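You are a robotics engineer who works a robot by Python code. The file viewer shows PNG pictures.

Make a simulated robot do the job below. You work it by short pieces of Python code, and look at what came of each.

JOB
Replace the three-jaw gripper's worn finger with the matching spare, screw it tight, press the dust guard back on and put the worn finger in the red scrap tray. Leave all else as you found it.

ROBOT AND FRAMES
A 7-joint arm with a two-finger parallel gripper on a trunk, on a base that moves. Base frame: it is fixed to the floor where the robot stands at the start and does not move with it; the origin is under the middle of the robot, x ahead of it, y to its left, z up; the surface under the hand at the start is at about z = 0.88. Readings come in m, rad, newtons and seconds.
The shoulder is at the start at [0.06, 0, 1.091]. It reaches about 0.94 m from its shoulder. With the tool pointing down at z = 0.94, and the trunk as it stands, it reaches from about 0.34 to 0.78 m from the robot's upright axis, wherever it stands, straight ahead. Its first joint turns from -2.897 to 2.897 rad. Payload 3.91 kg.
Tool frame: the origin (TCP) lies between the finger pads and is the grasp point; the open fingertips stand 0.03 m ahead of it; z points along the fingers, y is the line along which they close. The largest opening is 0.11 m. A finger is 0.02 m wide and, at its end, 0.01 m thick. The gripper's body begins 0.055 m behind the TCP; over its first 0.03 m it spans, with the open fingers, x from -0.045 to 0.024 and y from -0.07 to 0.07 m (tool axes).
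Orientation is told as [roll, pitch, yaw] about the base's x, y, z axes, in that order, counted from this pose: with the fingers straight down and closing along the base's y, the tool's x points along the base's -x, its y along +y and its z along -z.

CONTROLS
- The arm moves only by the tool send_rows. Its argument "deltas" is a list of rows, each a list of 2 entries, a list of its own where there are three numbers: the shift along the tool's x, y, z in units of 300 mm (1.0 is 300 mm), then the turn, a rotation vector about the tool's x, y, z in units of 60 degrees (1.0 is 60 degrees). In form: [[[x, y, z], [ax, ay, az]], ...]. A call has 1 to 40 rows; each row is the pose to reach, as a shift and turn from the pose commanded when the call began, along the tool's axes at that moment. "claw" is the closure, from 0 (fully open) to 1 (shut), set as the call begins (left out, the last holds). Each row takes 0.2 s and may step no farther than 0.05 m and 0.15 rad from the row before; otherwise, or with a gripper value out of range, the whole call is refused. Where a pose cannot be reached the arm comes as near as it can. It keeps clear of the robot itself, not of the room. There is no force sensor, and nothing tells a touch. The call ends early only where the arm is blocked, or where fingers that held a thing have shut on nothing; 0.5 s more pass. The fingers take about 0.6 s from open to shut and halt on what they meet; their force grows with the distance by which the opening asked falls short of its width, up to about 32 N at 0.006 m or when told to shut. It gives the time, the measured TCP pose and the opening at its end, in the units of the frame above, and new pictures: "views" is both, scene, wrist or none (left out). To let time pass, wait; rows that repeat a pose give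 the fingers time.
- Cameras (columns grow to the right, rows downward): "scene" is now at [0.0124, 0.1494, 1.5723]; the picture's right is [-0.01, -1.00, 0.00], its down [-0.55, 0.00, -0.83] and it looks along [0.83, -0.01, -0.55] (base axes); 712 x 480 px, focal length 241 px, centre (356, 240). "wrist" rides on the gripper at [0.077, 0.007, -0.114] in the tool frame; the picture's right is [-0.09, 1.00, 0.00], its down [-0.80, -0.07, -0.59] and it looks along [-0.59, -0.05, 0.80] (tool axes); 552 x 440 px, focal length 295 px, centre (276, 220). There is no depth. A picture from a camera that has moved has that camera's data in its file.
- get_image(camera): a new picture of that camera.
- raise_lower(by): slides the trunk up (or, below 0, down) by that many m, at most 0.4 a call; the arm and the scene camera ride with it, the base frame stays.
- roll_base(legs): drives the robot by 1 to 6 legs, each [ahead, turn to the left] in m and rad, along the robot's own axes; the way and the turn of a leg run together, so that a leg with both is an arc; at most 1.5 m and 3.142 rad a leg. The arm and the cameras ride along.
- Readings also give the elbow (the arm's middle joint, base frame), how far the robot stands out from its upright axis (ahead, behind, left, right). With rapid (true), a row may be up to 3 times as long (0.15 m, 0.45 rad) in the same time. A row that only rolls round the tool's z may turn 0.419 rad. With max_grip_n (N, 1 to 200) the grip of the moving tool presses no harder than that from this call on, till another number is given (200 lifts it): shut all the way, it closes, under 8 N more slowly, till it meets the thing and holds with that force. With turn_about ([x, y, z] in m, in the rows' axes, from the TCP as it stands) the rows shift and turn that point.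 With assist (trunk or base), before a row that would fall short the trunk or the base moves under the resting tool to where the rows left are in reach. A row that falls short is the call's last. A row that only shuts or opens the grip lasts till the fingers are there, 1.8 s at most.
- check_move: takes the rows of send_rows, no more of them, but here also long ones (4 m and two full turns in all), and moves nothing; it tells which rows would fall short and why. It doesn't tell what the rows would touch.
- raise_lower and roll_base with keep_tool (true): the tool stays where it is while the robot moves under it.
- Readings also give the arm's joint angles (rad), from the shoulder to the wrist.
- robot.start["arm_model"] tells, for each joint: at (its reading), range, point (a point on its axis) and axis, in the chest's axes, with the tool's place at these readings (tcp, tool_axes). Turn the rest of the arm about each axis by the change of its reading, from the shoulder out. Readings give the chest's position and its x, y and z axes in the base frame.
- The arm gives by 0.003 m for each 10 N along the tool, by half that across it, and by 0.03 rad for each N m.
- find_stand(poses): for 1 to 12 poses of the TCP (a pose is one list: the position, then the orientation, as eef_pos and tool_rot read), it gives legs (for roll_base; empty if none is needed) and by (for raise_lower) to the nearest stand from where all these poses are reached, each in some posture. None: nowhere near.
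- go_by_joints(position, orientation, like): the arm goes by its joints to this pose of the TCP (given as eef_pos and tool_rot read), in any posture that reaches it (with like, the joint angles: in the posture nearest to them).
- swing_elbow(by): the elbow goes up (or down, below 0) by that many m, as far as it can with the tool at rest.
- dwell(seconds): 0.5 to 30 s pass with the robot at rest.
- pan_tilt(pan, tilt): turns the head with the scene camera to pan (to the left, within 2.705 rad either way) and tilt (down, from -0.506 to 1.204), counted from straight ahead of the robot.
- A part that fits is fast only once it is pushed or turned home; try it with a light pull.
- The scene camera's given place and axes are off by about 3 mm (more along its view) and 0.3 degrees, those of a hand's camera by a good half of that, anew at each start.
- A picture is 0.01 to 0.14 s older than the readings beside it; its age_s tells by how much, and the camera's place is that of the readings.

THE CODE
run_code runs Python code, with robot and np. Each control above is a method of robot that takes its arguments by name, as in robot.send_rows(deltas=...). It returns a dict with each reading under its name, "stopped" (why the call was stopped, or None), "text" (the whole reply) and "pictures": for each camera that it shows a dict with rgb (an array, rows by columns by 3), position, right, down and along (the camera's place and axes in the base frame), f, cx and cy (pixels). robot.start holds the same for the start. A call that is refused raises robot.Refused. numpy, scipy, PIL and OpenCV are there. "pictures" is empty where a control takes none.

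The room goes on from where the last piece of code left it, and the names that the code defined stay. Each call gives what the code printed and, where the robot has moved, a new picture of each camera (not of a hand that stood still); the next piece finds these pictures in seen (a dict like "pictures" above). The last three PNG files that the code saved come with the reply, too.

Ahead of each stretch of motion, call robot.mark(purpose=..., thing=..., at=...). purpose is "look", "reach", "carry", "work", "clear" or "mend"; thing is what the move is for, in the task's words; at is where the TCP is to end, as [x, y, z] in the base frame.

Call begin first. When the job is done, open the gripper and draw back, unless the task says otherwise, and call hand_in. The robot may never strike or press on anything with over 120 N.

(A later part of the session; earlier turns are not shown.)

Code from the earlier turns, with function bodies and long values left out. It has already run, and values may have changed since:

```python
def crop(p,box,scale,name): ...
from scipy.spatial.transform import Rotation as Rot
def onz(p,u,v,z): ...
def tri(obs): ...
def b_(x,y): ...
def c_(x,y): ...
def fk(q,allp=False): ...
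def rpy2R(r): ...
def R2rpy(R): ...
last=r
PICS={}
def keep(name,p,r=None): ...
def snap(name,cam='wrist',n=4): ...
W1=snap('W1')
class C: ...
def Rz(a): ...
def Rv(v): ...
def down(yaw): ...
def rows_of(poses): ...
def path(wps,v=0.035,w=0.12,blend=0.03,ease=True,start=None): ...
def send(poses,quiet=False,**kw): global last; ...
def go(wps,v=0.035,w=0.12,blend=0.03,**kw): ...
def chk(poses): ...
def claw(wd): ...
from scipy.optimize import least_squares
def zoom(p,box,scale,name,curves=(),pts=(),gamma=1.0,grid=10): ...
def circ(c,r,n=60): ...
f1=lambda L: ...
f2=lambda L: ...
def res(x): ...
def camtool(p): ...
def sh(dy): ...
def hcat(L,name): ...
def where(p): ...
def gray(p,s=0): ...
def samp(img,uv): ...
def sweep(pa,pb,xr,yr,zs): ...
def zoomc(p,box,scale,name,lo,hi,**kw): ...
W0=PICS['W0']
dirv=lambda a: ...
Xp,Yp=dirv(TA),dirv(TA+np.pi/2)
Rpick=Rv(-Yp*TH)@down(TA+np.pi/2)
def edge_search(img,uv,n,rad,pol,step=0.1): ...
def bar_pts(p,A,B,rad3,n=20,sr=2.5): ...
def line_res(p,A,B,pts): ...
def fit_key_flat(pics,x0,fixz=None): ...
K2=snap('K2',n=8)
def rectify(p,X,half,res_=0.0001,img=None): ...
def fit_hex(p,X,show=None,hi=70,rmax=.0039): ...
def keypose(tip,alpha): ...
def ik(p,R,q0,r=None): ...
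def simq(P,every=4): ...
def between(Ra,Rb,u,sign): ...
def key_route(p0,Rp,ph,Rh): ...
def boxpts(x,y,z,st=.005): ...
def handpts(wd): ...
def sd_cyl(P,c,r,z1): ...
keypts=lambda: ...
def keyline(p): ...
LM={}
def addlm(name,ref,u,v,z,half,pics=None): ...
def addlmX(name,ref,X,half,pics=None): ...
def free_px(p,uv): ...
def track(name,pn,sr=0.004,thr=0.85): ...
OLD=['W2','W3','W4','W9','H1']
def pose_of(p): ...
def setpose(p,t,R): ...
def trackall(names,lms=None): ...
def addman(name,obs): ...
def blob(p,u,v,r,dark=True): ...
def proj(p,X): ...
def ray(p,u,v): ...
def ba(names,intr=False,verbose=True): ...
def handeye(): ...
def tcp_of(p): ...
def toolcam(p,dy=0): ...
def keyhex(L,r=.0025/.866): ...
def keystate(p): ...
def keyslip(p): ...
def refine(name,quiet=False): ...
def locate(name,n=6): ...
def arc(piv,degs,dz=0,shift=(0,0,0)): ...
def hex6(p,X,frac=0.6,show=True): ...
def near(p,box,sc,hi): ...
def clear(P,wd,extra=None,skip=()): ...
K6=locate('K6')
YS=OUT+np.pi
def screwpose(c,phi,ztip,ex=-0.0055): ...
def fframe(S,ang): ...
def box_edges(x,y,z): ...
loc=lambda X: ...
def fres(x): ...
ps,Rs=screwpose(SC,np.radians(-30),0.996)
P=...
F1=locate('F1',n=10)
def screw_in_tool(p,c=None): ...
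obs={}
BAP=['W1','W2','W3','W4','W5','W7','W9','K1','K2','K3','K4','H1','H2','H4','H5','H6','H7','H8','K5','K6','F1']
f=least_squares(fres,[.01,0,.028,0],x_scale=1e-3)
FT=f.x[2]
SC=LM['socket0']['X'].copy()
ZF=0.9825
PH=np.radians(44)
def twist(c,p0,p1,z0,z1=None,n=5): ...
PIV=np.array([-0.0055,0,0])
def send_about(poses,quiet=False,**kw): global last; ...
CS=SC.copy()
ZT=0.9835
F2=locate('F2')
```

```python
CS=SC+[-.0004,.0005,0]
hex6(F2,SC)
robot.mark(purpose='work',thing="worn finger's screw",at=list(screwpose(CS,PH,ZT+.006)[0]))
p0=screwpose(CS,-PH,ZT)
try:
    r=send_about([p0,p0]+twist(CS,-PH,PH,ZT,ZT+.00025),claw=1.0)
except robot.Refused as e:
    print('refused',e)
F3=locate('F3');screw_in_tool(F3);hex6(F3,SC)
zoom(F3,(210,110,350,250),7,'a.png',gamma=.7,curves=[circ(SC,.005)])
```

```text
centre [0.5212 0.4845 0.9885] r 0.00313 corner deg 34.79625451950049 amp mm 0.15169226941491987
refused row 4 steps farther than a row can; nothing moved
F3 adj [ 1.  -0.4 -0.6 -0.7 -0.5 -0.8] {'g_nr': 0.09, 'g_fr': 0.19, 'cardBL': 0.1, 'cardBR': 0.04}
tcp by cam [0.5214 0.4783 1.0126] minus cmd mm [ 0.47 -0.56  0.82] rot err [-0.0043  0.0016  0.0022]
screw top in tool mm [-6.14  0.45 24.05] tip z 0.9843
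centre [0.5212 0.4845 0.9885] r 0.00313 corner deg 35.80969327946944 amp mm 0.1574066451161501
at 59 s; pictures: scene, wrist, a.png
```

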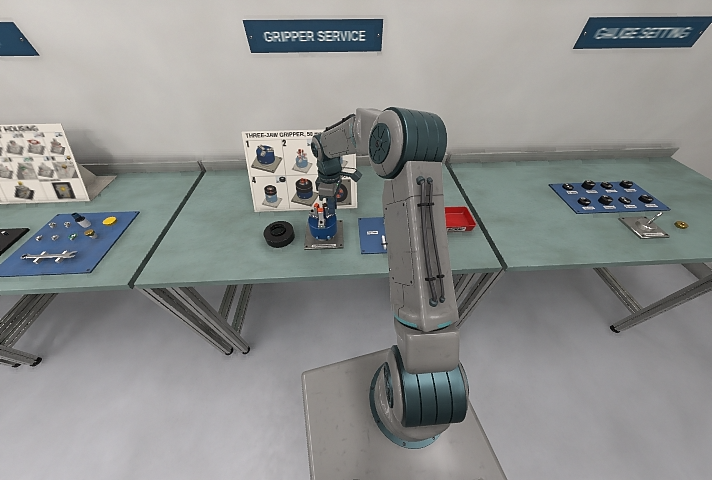

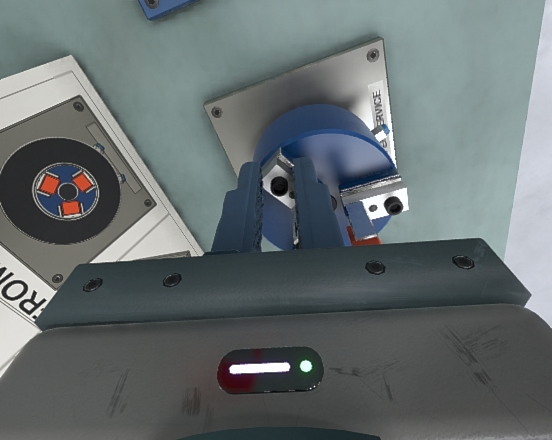

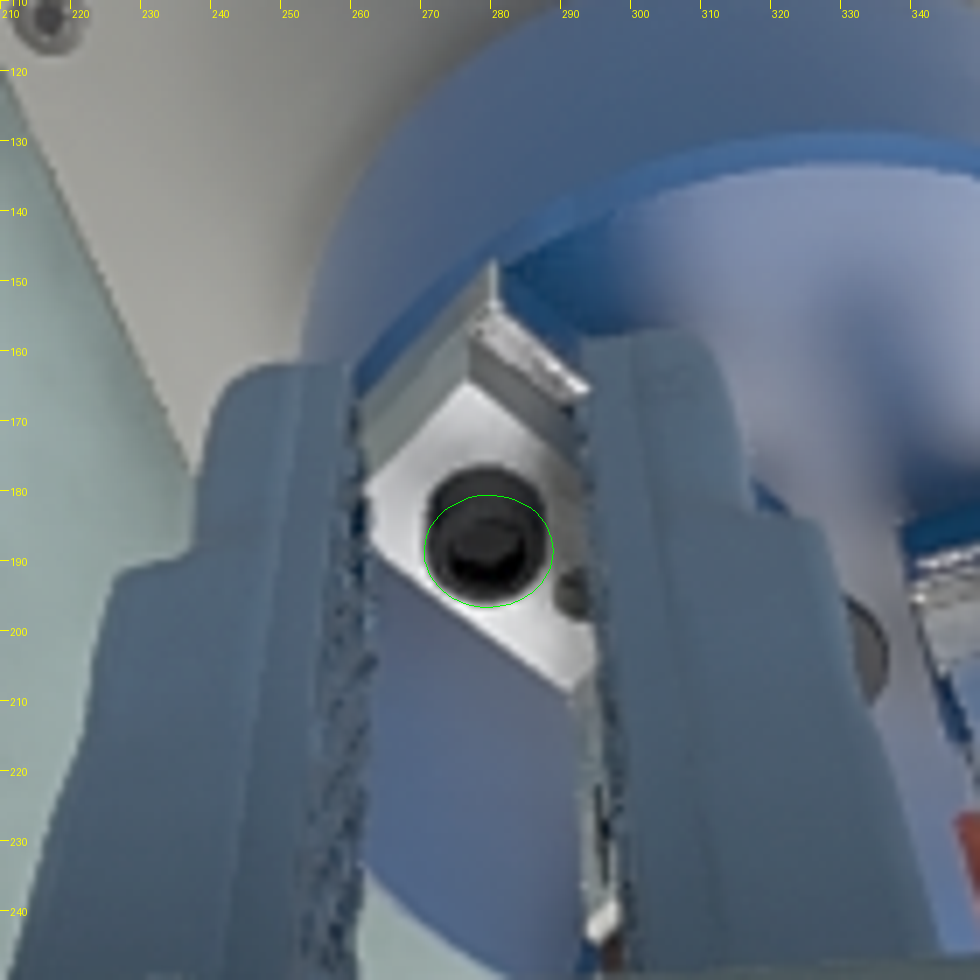

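```python
r=send_about([p0,p0]+twist(CS,-PH,PH,ZT,ZT+.00025,n=7),claw=1.0,rapid=True)
F3=locate('F3');screw_in_tool(F3);hex6(F3,SC)
hcat([zoom(F3,(210,110,350,250),5,None,gamma=.7,curves=[circ(SC,.005)]),near(F3,(266,174,292,200),24,70)],'a.png')
```

```text
t 61.4 err mm [-0.1  1.3  1.1] rerr [0.002 0.007 0.006] w 0.0083 q [0.374, 0.798, 0.761, 1.438, -0.571, 1.14, -2.194]
F3 adj [ 0.2 -1.6  1.5  0.7 -0.2 -4.1] {'g_nr': 0.03, 'g_fr': 0.53, 'g_fl': 0.15, 'l50a': 0.06, 'l50b': 0.02}
tcp by cam [0.5288 0.4836 1.014 ] minus cmd mm [ 2.54 -0.8   1.99] rot err [0.0023 0.0054 0.0005]
screw top in tool mm [-7.52 -0.07 25.53] tip z 0.9857
centre [0.5213 0.4845 0.9885] r 0.00306 corner deg 8.390947859066047 amp mm 0.056565884875787266
at 61 s; pictures: scene, wrist, a.png
```

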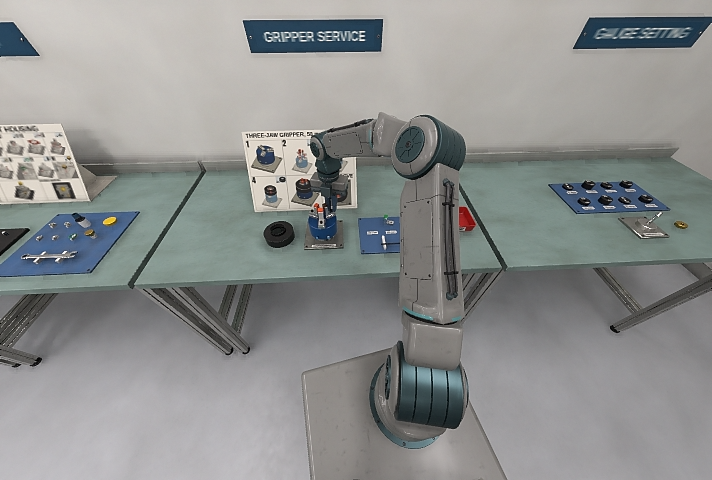

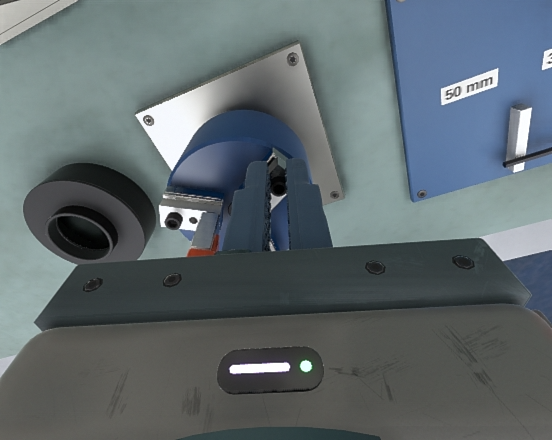

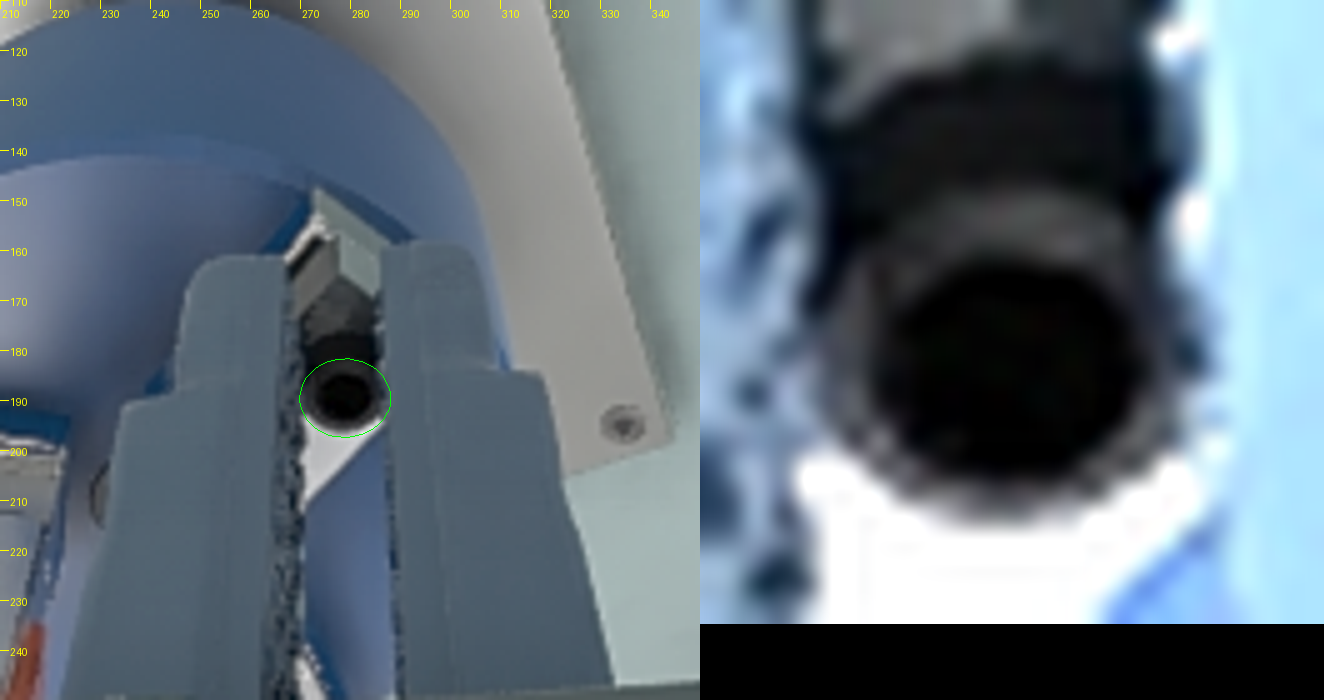

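```python
CS=SC+[-.001,.0007,0]
p1=(C.p.copy(),C.R.copy())
r=send_about([p1]+twist(CS,PH,-PH,ZT+.00025,ZT,n=6),claw=claw(0.0165),rapid=True)
F4=locate('F4',n=10);screw_in_tool(F4);hex6(F4,SC)
hcat([near(F2,(258,155,300,205),16,160),near(F4,(258,155,300,205),16,160)],'a.png')
```

```text
t 63.2 err mm [-0.4  0.8  1.3] rerr [ 0.003 -0.004 -0.003] w 0.0167 q [0.176, 0.682, 0.407, 1.478, -0.293, 1.037, -0.833]
F4 adj [-0.7  0.6 -0.3 -0.2 -0.   0.3] {'g_nr': 0.07, 'g_fr': 0.2, 'cardBL': 0.05, 'cardBR': 0.06}
tcp by cam [0.5208 0.479  1.013 ] minus cmd mm [ 0.84 -0.58  1.2 ] rot err [ 0.0011 -0.0031 -0.0008]
screw top in tool mm [-5.36 -0.09 24.46] tip z 0.9847
centre [0.5217 0.4845 0.9885] r 0.00308 corner deg 41.10329034966102 amp mm 0.08874602609771534
at 63 s; pictures: scene, wrist, a.png
```

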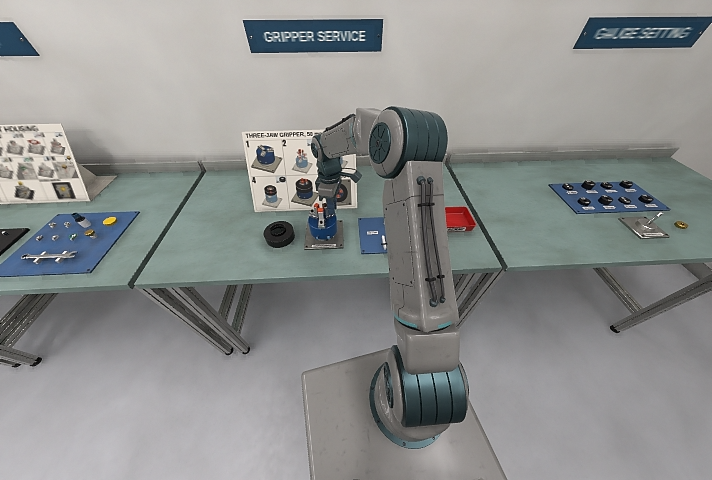

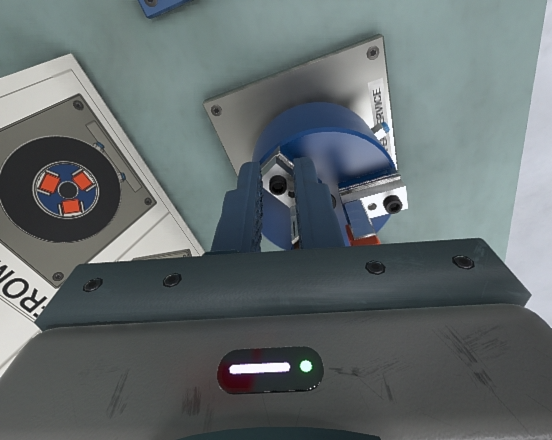

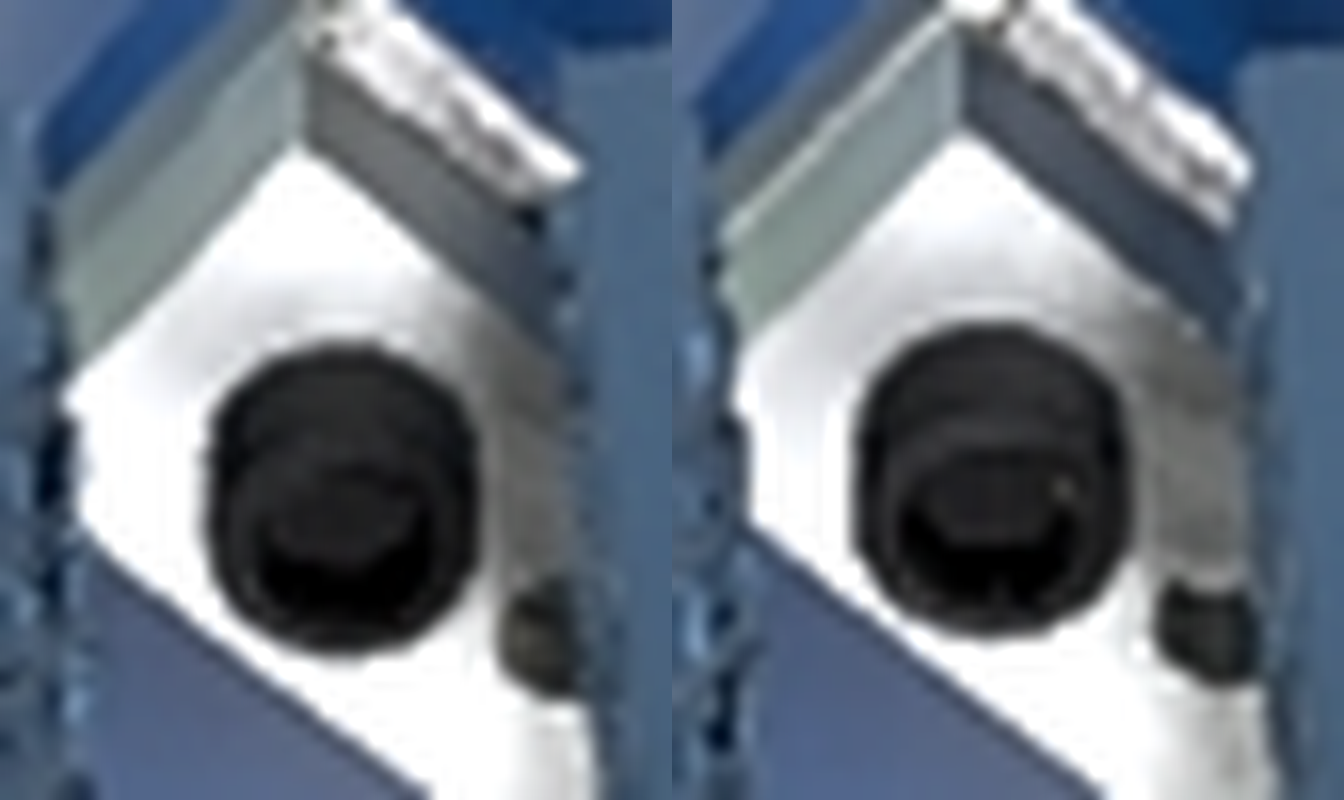

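```python
import io,contextlib
def quiet(f,*a,**k):
    with contextlib.redirect_stdout(io.StringIO()): return f(*a,**k)
def rise(p,guess):
    X,an=quiet(hex6,p,SC+[0,0,guess]);o=p['position'];d=X-o
    s_=((SC-o)[:2]@d[:2])/(d[:2]@d[:2]);Y=o+s_*d
    t,R=tcp_of(p)
    return Y[2]-SC[2],an,R.T@(Y-t),np.linalg.norm((Y-SC)[:2])
NS=1;RISE=0.0005
def unscrew(n,per=0.00024,back=True):
    global NS,RISE,ZT
    for i in range(n):
        NS+=1;p0=screwpose(CS,-PH,ZT)
        r=send_about([p0,p0]+twist(CS,-PH,PH,ZT,ZT+per,n=7),claw=1.0,rapid=True,quiet=True);ZT+=per
        A=quiet(locate,'Ua%d'%NS,n=3);a=rise(A,RISE+per);w=r['gripper_width']
        print(NS,'w',w,'rise %.2f hex %.0f'%(a[0]*1e3,a[1]),(a[2]*1e3).round(1),'off %.1f'%(a[3]*1e3),end=' | ')
        if r['stopped'] or w<0.006: print('check!');return
        if not back and i==n-1: print();return
        r=send_about([(C.p.copy(),C.R.copy())]+twist(CS,PH,-PH,ZT,n=6),claw=claw(0.0165),rapid=True,quiet=True)
        B=quiet(locate,'Ub%d'%NS,n=3);b=rise(B,RISE+per);RISE=(a[0]+b[0])/2
        print('rise %.2f hex %.0f'%(b[0]*1e3,b[1]),(b[2]*1e3).round(1),'off %.1f'%(b[3]*1e3),'t',r['time'])
        if r['stopped']: return
unscrew(4)
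hcat([zoom(PICS[k+str(NS)],(240,140,320,230),8,None,gamma=.7,curves=[circ(SC,.005)]) for k in('Ua','Ub')],'a.png')
```

```text
2 w 0.009 rise 0.56 hex 7 [-6.7 -0.2 25.2] off 0.1 | rise 0.75 hex 35 [-5.5 -1.3 23.6] off 0.2 t 67.8
3 w 0.0084 rise 0.44 hex 19 [-6.8 -0.1 25.4] off 0.1 | rise 0.88 hex 45 [-5.4 -0.7 23.4] off 0.2 t 72.1
4 w 0.0091 rise 1.31 hex 13 [-6.5 -0.2 24.9] off 0.0 | rise 0.60 hex 23 [-5.6 -0.6 23.5] off 0.0 t 77.5
5 w 0.0084 rise 0.91 hex 29 [-7.  -0.1 24.8] off 0.3 | rise 1.46 hex 43 [-5.4 -0.9 23.1] off 0.5 t 82.0
at 82 s; pictures: scene, wrist, a.png
```

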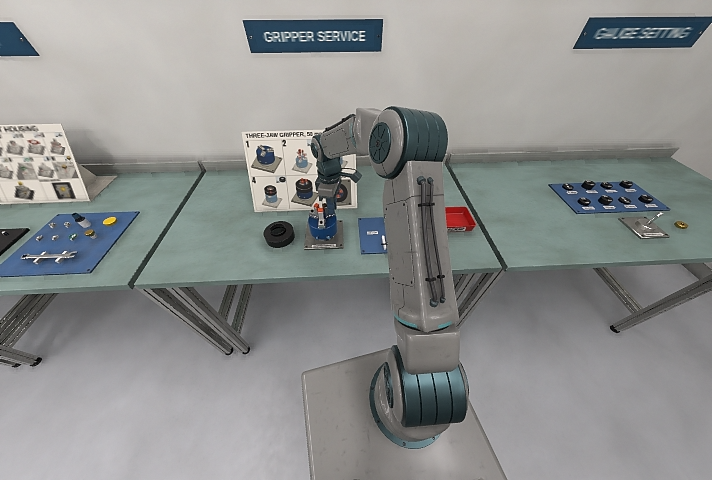

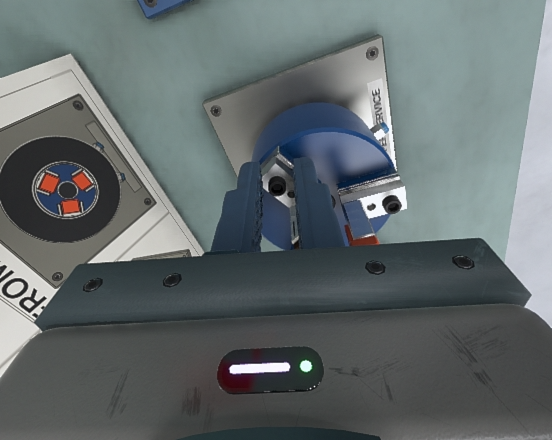

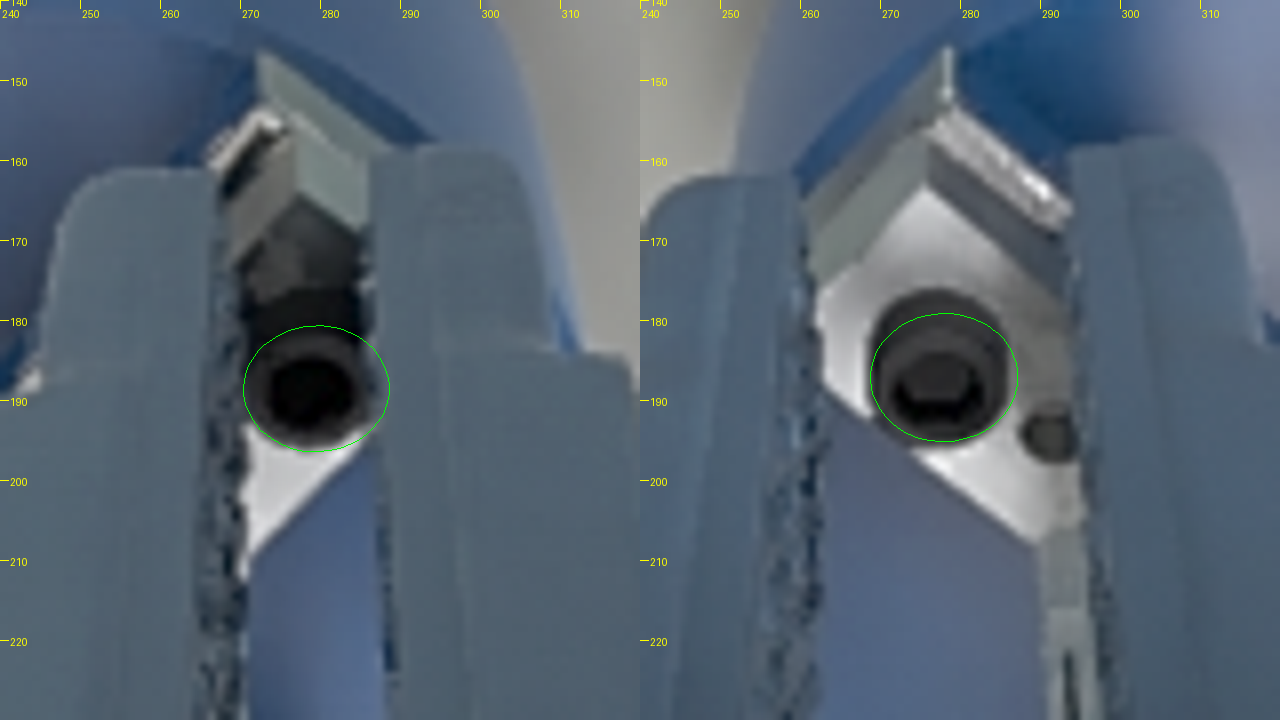

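```python
def farpt(p,guess):
    """rise from the head's far outline (dark against the bright foot / blue body)"""
    o=p['position'];h=(SC-o)*[1,1,0];h/=np.linalg.norm(h);a0=np.arctan2(h[1],h[0]);z=guess
    for it in range(3):
        an=a0+np.radians(np.linspace(-35,35,15));X=SC+[0,0,z-.0003]+.0047*np.stack([np.cos(an),np.sin(an),0*an],1);uv=proj(p,X);n=uv-proj(p,SC+[0,0,z]);n/=np.linalg.norm(n,axis=1)[:,None]
        e,_=edge_search(np.asarray(p['rgb'],float)[...,2],uv,n,2.0,1)
        z=least_squares(lambda x:[1e3*(np.linalg.norm((onz(p,u,v,SC[2]+x[0]*1e-3-.0003)-SC)[:2])-.0047) for u,v in e],[z*1e3],loss='soft_l1',f_scale=.2).x[0]*1e-3
    return z
def report(names):
    global RISE
    for k in names:
        p=refine(k,quiet=True);a=rise(p,RISE);fz=farpt(p,RISE);RISE=0.5*RISE+0.5*fz
        print(k,'w',p['w'],'rise %.2f / %.2f hex %.0f'%(a[0]*1e3,fz*1e3,a[1]),(a[2]*1e3).round(1),'off %.1f'%(a[3]*1e3),'tipz %.4f'%(tcp_of(p)[0][2]-FT))
def unscrew(n,per=0.00024,back=True):
    global NS,RISE,ZT
    names=[]
    for i in range(n):
        NS+=1;p0=screwpose(CS,-PH,ZT)
        r=send_about([p0,p0]+twist(CS,-PH,PH,ZT,ZT+per,n=7),claw=1.0,rapid=True,quiet=True,views='wrist');ZT+=per
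        keep('Ua%d'%NS,r['pictures']['wrist'],r);names.append('Ua%d'%NS)
        if r['stopped'] or r['gripper_width']<0.006: print('check!');break
        if not back and i==n-1: break
        r=send_about([(C.p.copy(),C.R.copy())]+twist(CS,PH,-PH,ZT,n=6),claw=claw(0.0165),rapid=True,quiet=True,views='wrist')
        keep('Ub%d'%NS,r['pictures']['wrist'],r);names.append('Ub%d'%NS)
        if r['stopped']: break
    print('t',r['time']);report(names)
    hcat([zoom(PICS[k],(240,140,320,230),8,None,gamma=.7,curves=[circ(SC,.005)]) for k in names[-2:]],'a.png')
print([round(farpt(PICS[k],.0005)*1e3,2) for k in ['F1','F2','F3','F4','Ua2','Ub2','Ua3','Ub3','Ua4','Ub4','Ua5','Ub5']])
CS=SC+[-.0005,.0009,0];ZT-=0.0003
unscrew(6)
```

```text
[np.float64(0.31), np.float64(0.45), np.float64(-0.27), np.float64(0.72), np.float64(0.12), np.float64(0.93), np.float64(0.28), np.float64(1.13), np.float64(0.72), np.float64(1.23), np.float64(0.49), np.float64(1.71)]
t 109.4
Ua6 w 0.0091 rise 0.99 / 0.89 hex 23 [-7.  -0.2 24.6] off 0.3 tipz 0.9859
Ub6 w 0.0167 rise 1.74 / 1.97 hex 2 [-5.8 -0.4 22.4] off 0.1 tipz 0.9844
Ua7 w 0.0085 rise 1.80 / 1.34 hex 21 [-6.9 -0.2 23.8] off 0.4 tipz 0.9859
Ub7 w 0.0172 rise 1.74 / 1.89 hex 49 [-6.   1.9 23. ] off 0.6 tipz 0.9850
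Ua8 w 0.0086 rise 1.72 / 1.47 hex 16 [-7.1 -0.1 24.3] off 0.3 tipz 0.9863
Ub8 w 0.0174 rise 2.27 / 2.25 hex 4 [-5.7  1.8 22.6] off 0.6 tipz 0.9851
Ua9 w 0.0083 rise 2.03 / 1.76 hex 23 [-7.6 -0.1 24.7] off 0.2 tipz 0.9870
Ub9 w 0.0164 rise 2.44 / 2.80 hex 23 [-6.2 -0.2 22.6] off 0.5 tipz 0.9853
Ua10 w 0.0084 rise 2.35 / 2.00 hex 18 [-7.2 -0.1 24.1] off 0.1 tipz 0.9867
Ub10 w 0.0164 rise 2.38 / 2.74 hex 12 [-5.5  0.2 22.4] off 0.3 tipz 0.9851
Ua11 w 0.0087 rise 2.19 / 2.04 hex 43 [-7.3 -0.2 23.8] off 0.2 tipz 0.9862
Ub11 w 0.0167 rise 3.26 / 3.23 hex 49 [-5.8 -0.4 22.7] off 0.6 tipz 0.9862
at 109 s; pictures: scene, wrist, a.png
```

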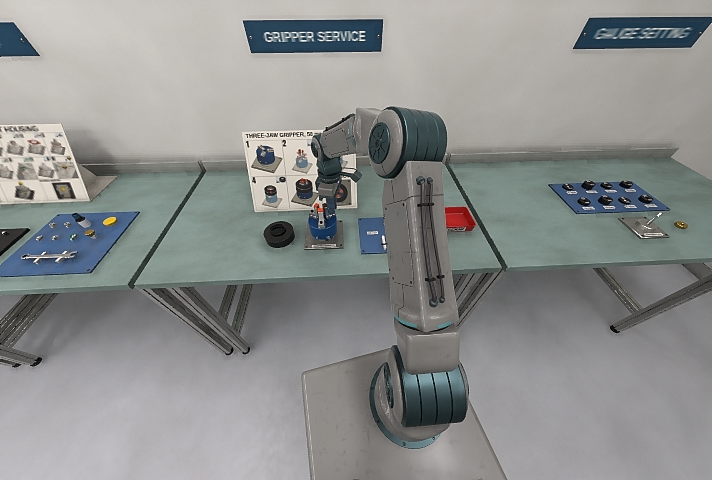

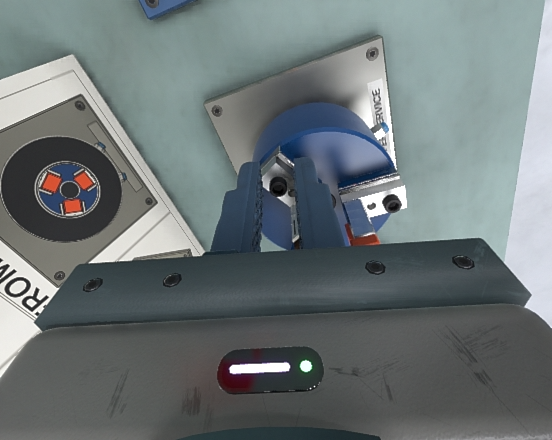

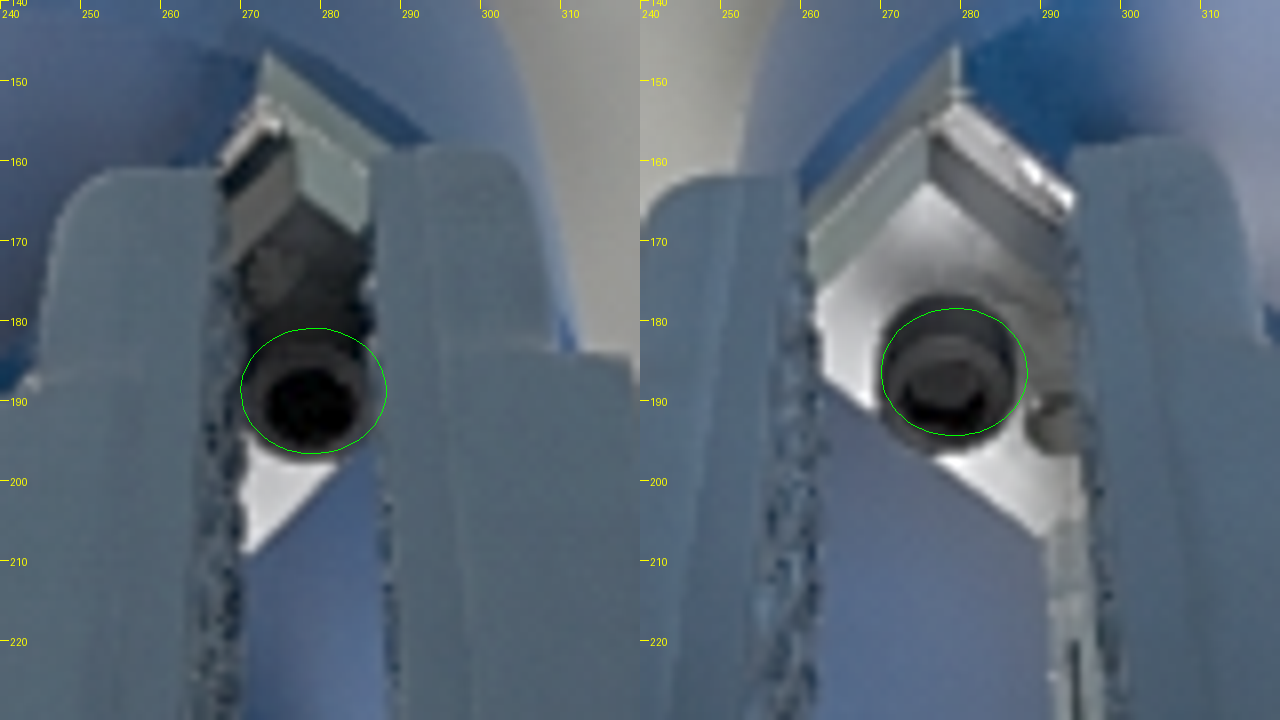

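```python
CS=SC+[-.0009,.0009,0]
def unscrew2(n,per=0.000244,pull=0.0014):
    global NS,RISE,ZT
    names=[]
    for i in range(n):
        NS+=1;p0=screwpose(CS,-PH,ZT);exp=0.00021+NS*per
        r=send_about([p0,p0]+twist(CS,-PH,PH,ZT,ZT+per+pull,n=7),claw=1.0,rapid=True,quiet=True,views='wrist');ZT+=per
        k='Ua%d'%NS;keep(k,r['pictures']['wrist'],r);names.append(k)
        fz=farpt(refine(k,quiet=True),exp)
        if r['stopped'] or r['gripper_width']<0.006 or abs(fz+0.0007-exp)>0.0007: print('check!',fz,exp);break
        r=send_about([screwpose(CS,PH,ZT)]+twist(CS,PH,-PH,ZT,n=6),claw=claw(0.0165),rapid=True,quiet=True,views='wrist')
        keep('Ub%d'%NS,r['pictures']['wrist'],r);names.append('Ub%d'%NS)
        if r['stopped']: break
    print('t',r['time']);report(names)
    hcat([zoom(PICS[k],(240,140,320,230),8,None,gamma=.7,curves=[circ(SC,.005)]) for k in names[-2:]],'a.png')
unscrew2(6)
```

```text
t 135.3
Ua12 w 0.0088 rise 2.85 / 2.47 hex 15 [-7.1 -0.1 23.9] off 0.5 tipz 0.9869
Ub12 w 0.0165 rise 3.38 / 3.66 hex 16 [-4.6 -0.5 21.9] off 0.4 tipz 0.9856
Ua13 w 0.0092 rise 3.17 / 3.04 hex 7 [-6.3 -0.3 23.3] off 0.3 tipz 0.9867
Ub13 w 0.0167 rise 3.58 / 3.60 hex 41 [-5.1 -0.3 22.6] off 0.3 tipz 0.9864
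Ua14 w 0.0084 rise 3.32 / 3.12 hex 2 [-6.3 -0.1 24.1] off 0.2 tipz 0.9876
Ub14 w 0.0165 rise 3.07 / 3.50 hex 16 [-5.6 -1.1 22.7] off 0.3 tipz 0.9860
Ua15 w 0.0085 rise 3.59 / 3.38 hex 43 [-6.6 -0.1 23.6] off 0.1 tipz 0.9874
Ub15 w 0.017 rise 3.62 / 3.92 hex 44 [-5.9 -0.5 22.5] off 0.1 tipz 0.9864
Ua16 w 0.0083 rise 3.63 / 3.47 hex 13 [-7.1 -0.1 23.4] off 0.3 tipz 0.9873
Ub16 w 0.0168 rise 3.83 / 4.32 hex 59 [-5.2 -0.1 22.8] off 0.2 tipz 0.9869
Ua17 w 0.0088 rise 4.13 / 3.71 hex 1 [-6.3 -0.2 24. ] off 0.2 tipz 0.9884
Ub17 w 0.017 rise 4.72 / 4.67 hex 22 [-5.8 -0.  22.5] off 0.4 tipz 0.9875
at 135 s; pictures: scene, wrist, a.png
```

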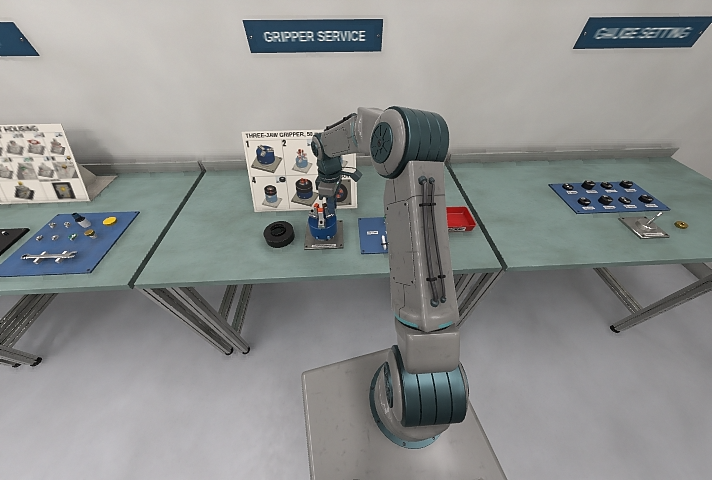

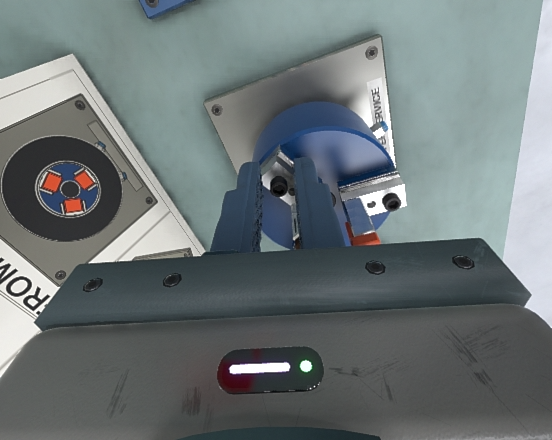

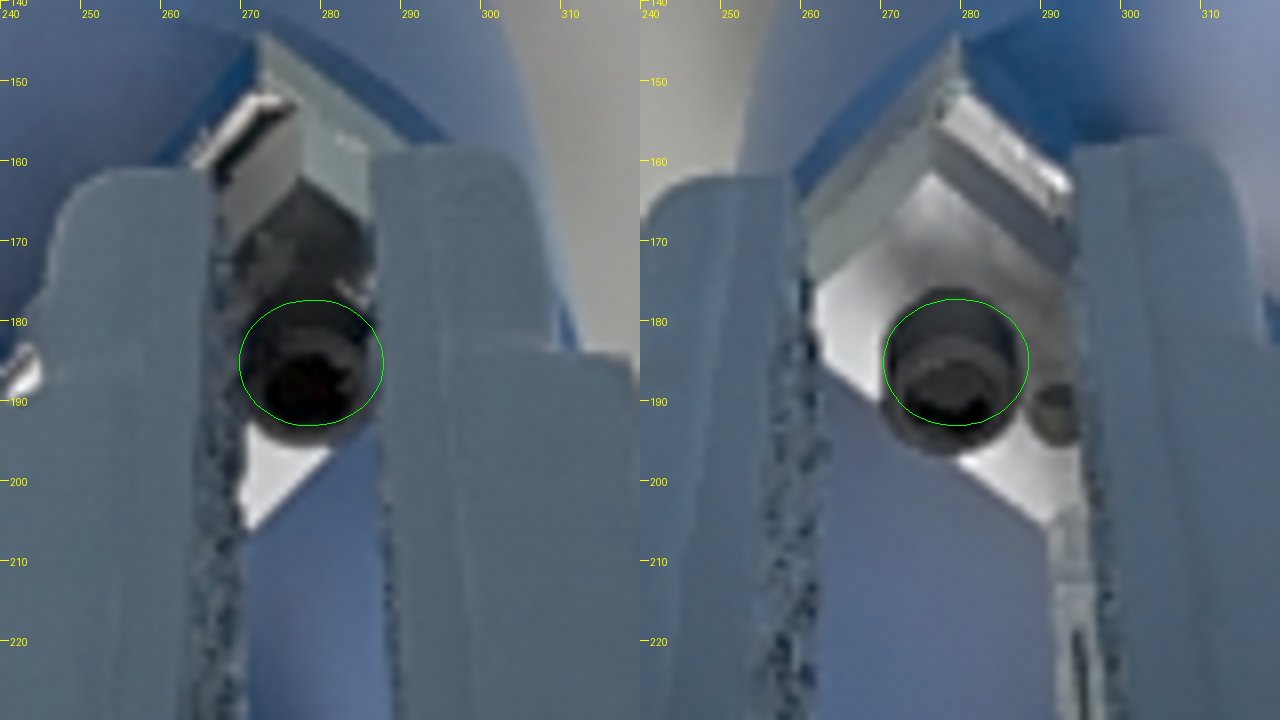

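```python
unscrew2(8,pull=0.0018)
```

```text
check! 0.005448311098638916 0.00509
t 146.6
Ua18 w 0.0082 rise 4.29 / 3.78 hex 29 [-7.  -0.  23.5] off 0.4 tipz 0.9881
Ub18 w 0.0162 rise 4.42 / 4.82 hex 59 [-5.4 -0.5 22.5] off 0.4 tipz 0.9871
Ua19 w 0.0088 rise 4.27 / 4.17 hex 26 [-6.8 -0.2 23.9] off 0.1 tipz 0.9884
Ub19 w 0.0167 rise 5.06 / 5.39 hex 22 [-5.5 -0.7 22.4] off 0.4 tipz 0.9877
Ua20 w 0.0082 rise 5.70 / 5.45 hex 51 [-6.9 -0.2 24.7] off 0.6 tipz 0.9906
at 147 s; pictures: scene, wrist, a.png
```

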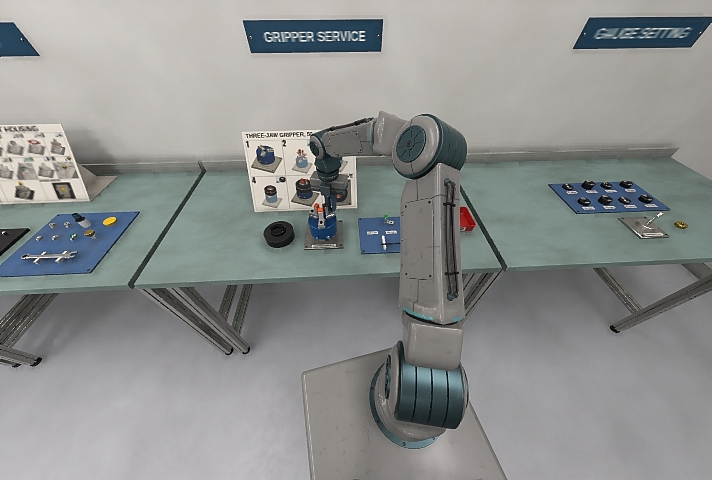

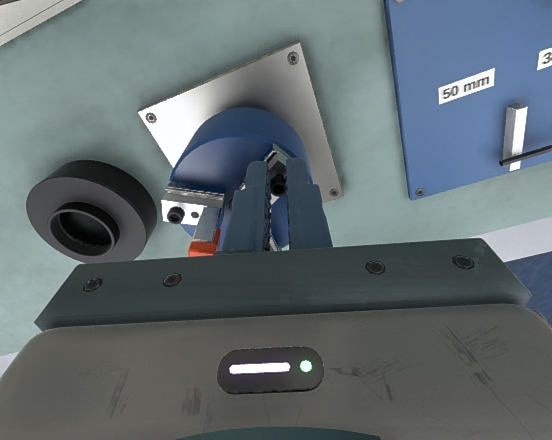

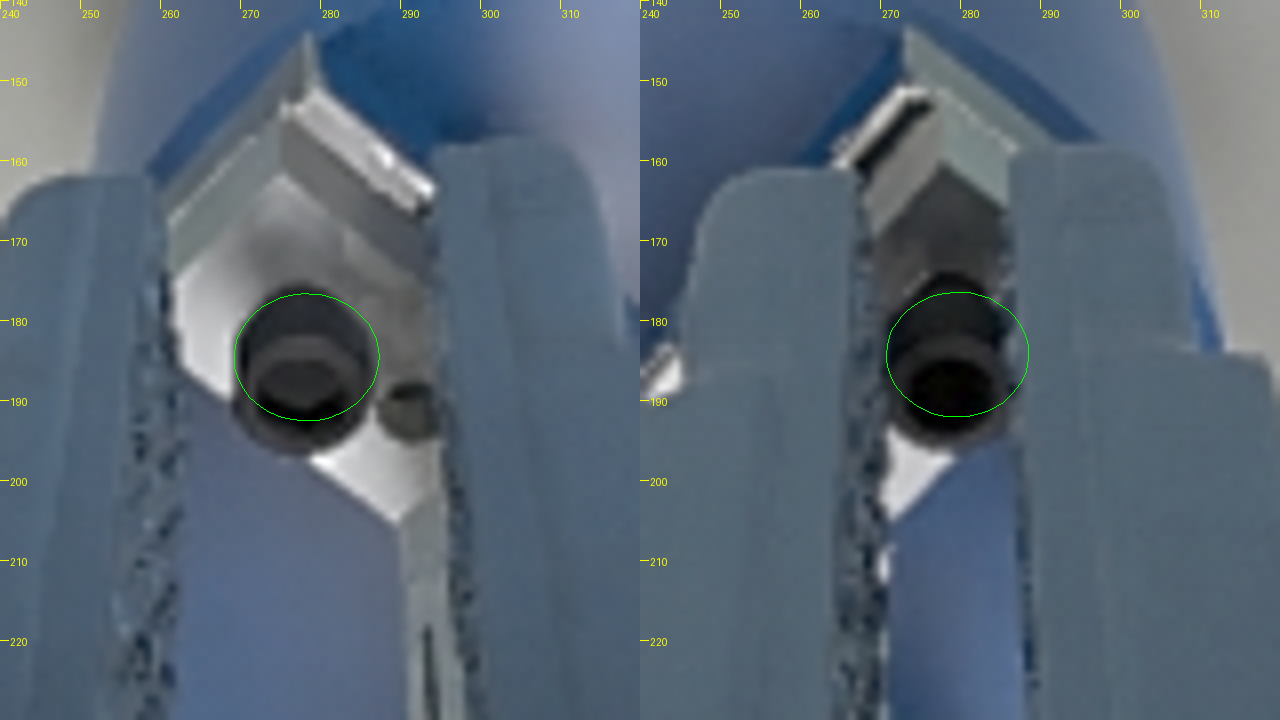

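```python
BUSH=np.array([0.5813,0.2059,0.904])
robot.mark(purpose='carry',thing='screw',at=[0.5813,0.2059,0.935])
r=go([(C.p+[0,0,.005],None)],v=0.0025)
G1=locate('G1');fz=farpt(G1,0.0105);print(fz)
if fz>0.009 and r['gripper_width']>0.007:
    r=go([(C.p+[0,0,.011],None)],v=0.004)
    G2=locate('G2');print(farpt(G2,0.0215))
    hcat([zoom(p,(240,130,320,220),8,None,gamma=.7,curves=[circ(SC-[0,0,.006],.0033)]) for p in (G1,G2)],'a.png')
hcat([zoom(K6,(80,0,170,60),7,None,gamma=1),zoom(W1,(90,150,140,210),10,None,gamma=1)],'b.png')
```

```text
t 147.5 pos [0.5259, 0.4845, 1.0229] err mm [ 0.1 -0.3  0. ] rot [0.001, 0.002, 3.057] rerr [-0.001 -0.002  0.003] w 0.0082 q [0.379, 0.787, 0.775, 1.435, -0.572, 1.15, -2.189] chest z 1.0915
G1 adj [ 0.8 -0.7  0.9  1.9 -0.1 -2.1] {'g_nr': 0.11, 'g_fr': 0.63, 'g_fl': 0.17, 'l50a': 0.06, 'l50b': 0.05}
tcp by cam [0.5287 0.4847 1.0231] minus cmd mm [ 2.93 -0.14  0.27] rot err [ 0.0038 -0.0025  0.0018]
0.007794807328671517
at 148 s; pictures: scene, wrist, b.png
```

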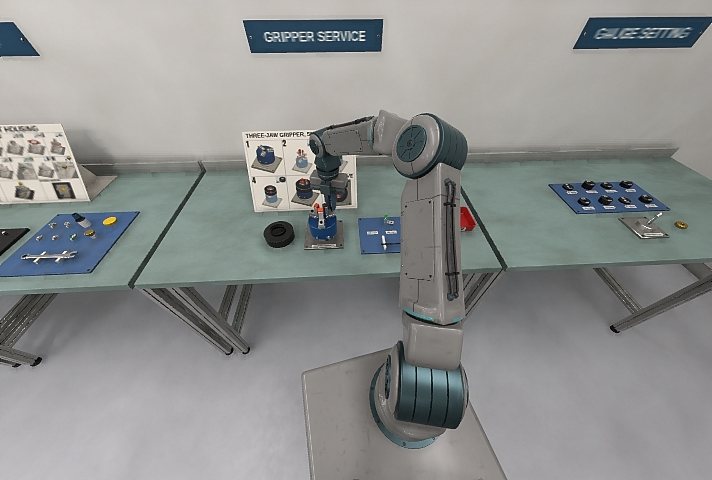

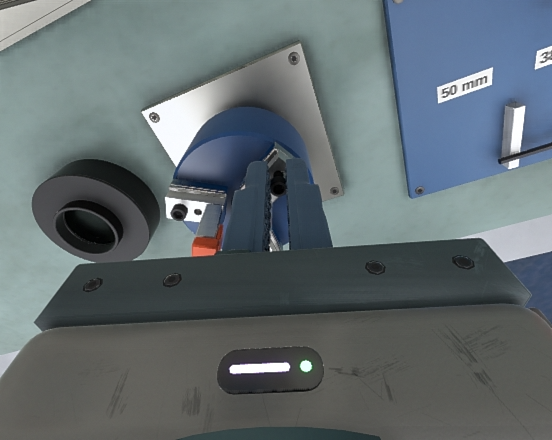

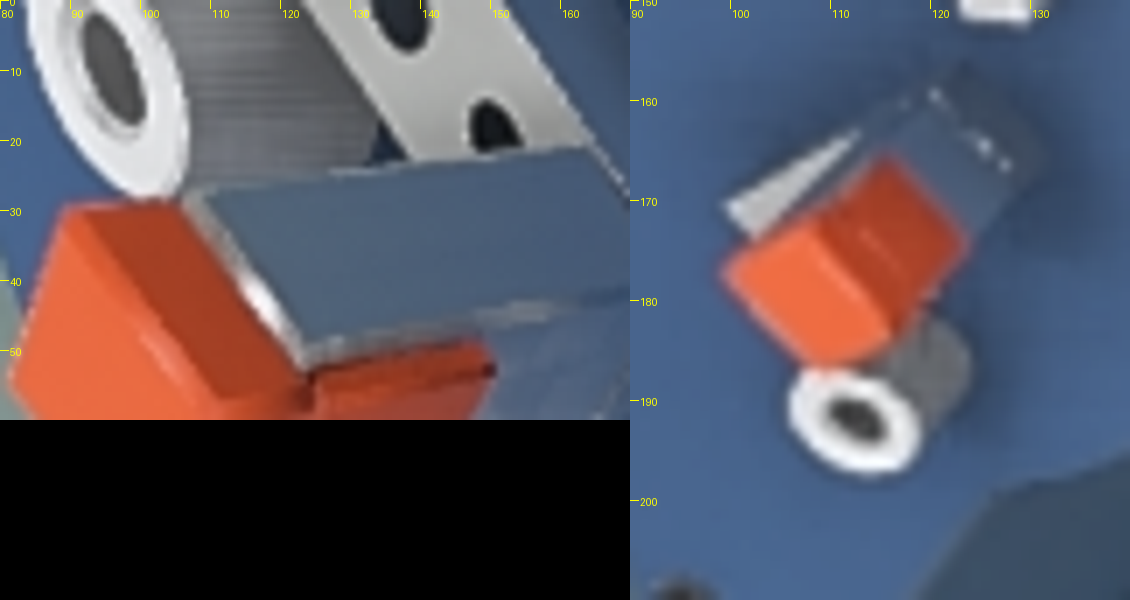

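```python
hcat([zoom(p,(240,130,320,220),8,None,gamma=.6,curves=[circ(SC-[0,0,.006],.0033)],pts=[LM['footA']['X'],LM['footB']['X']]) for p in (PICS['Ua20'],G1)],'a.png')
print(tri([(K6,95.7,11),(W1,112.5,191.8),(K2,100.5,12)]),tri([(K6,95.7,11),(W1,112.5,191.8),(W0,447.3,160.3)]))
```

```text
(array([0.581 , 0.2048, 0.906 ]), [array([-0.16, -0.35]), array([ 0.12, -0.09]), array([-0.23,  0.09])]) (array([0.5808, 0.2049, 0.9061]), [array([-0.21, -0.25]), array([ 0.08, -0.13]), array([0.04, 0.09])])
at 148 s; pictures: a.png
```

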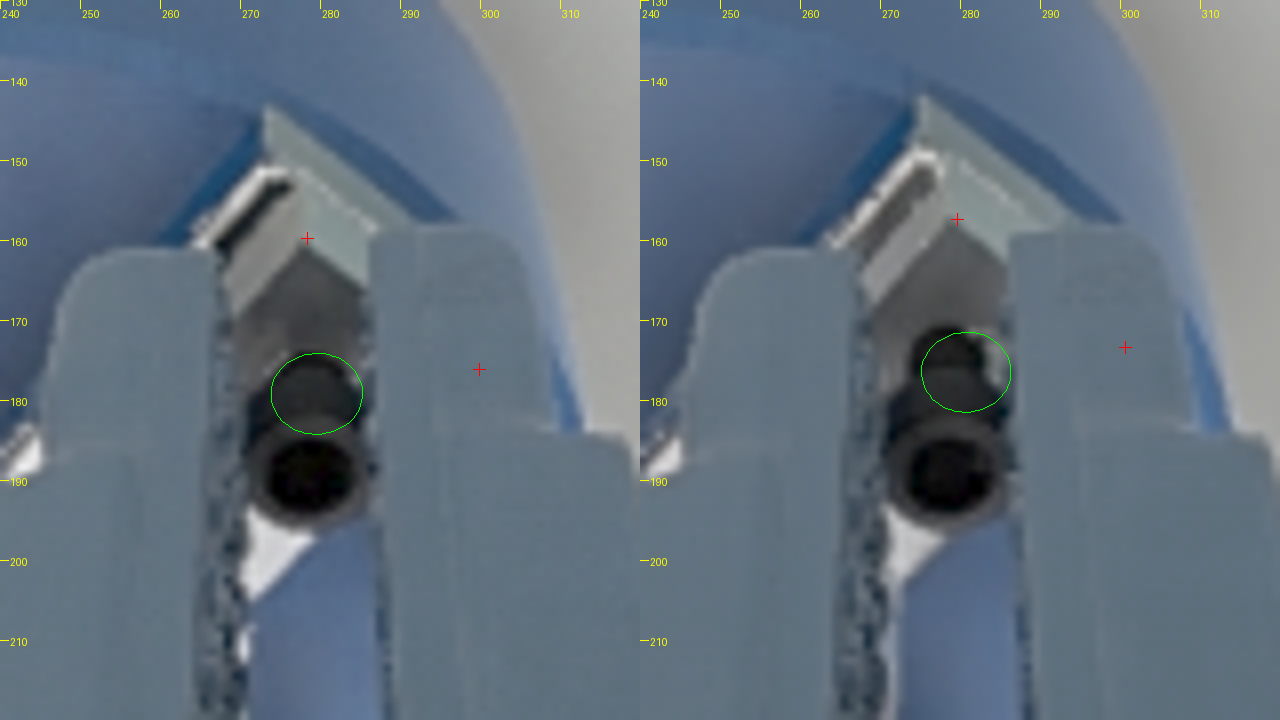

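```python
r=go([(C.p+[0,-.0006,.003],None),(C.p+[0,-.0006,.013],None)],v=0.004)
G2=locate('G2')
zoom(G2,(220,110,340,260),6,'b.png',gamma=.6,curves=[circ(SC-[0,0,.006],.0033)],pts=[LM['footA']['X'],LM['footB']['X']])
BUSH=np.array([0.5809,0.2048,0.906])
SCT=np.array([-.0073,-.0002,.0240])
def holdpose(pt_t,target,yaw): R=down(yaw);return np.array(target)-R@pt_t,R
YB=np.radians(140)
pb,Rb=holdpose(SCT+[0,0,.022],BUSH+[0,0,.006],YB)
P=path([(C.p+[0.012,-.03,.012],down(np.radians(168))),(pb+[0,.03,.06],Rb),(pb,Rb)],v=0.035,blend=.025)
clear(P,.009,np.array([SCT+[0,0,.022]]));simq(P,3)
```

```text
t 148.7 pos [0.5262, 0.4864, 1.035] err mm [ 0.4  2.2 -0.9] rot [-0.001, 0.002, 3.055] rerr [ 0.001 -0.002  0.001] w 0.0082 q [0.38, 0.773, 0.78, 1.419, -0.562, 1.176, -2.197] chest z 1.0915
G2 adj [ 0.6 -0.2  1.1  2.2 -0.1 -3.4] {'g_nr': 0.08, 'g_fr': 0.44, 'g_fl': 0.48, 'l50a': 0.04, 'l50b': 0.02, 'l38b': 0.05}
tcp by cam [0.5289 0.4846 1.036 ] minus cmd mm [3.15 0.4  0.14] rot err [ 0.0039 -0.0034  0.0001]
{'body': (10.8, 0), 'uprights': (15.6, 0), 'orange': (18.8, 9), 'green': (50.8, 6), 'guard': (167.9, 0), 'bush': (10.0, 10), 'plate': (23.0, 10), 'card': (142.9, 8)}
0 [ 0.41  0.76  0.77  1.42 -0.54  1.18 -2.18] elbow [0.29 0.24 1.35] wrist [0.53 0.47 1.25] 
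3 [ 0.57  0.72  0.72  1.48 -0.5   1.14 -2.12] elbow [0.28 0.19 1.36] wrist [0.55 0.38 1.24] 
6 [ 0.7   0.72  0.66  1.49 -0.47  1.1  -2.11] elbow [0.27 0.15 1.36] wrist [0.58 0.28 1.23] 
9 [ 0.79  0.79  0.6   1.5  -0.5   1.01 -2.11] elbow [0.28 0.12 1.34] wrist [0.59 0.21 1.18] 
10 [ 0.79  0.81  0.59  1.51 -0.51  0.98 -2.12] elbow [0.29 0.12 1.33] wrist [0.59 0.2  1.16]
at 149 s; pictures: scene, wrist, b.png
```

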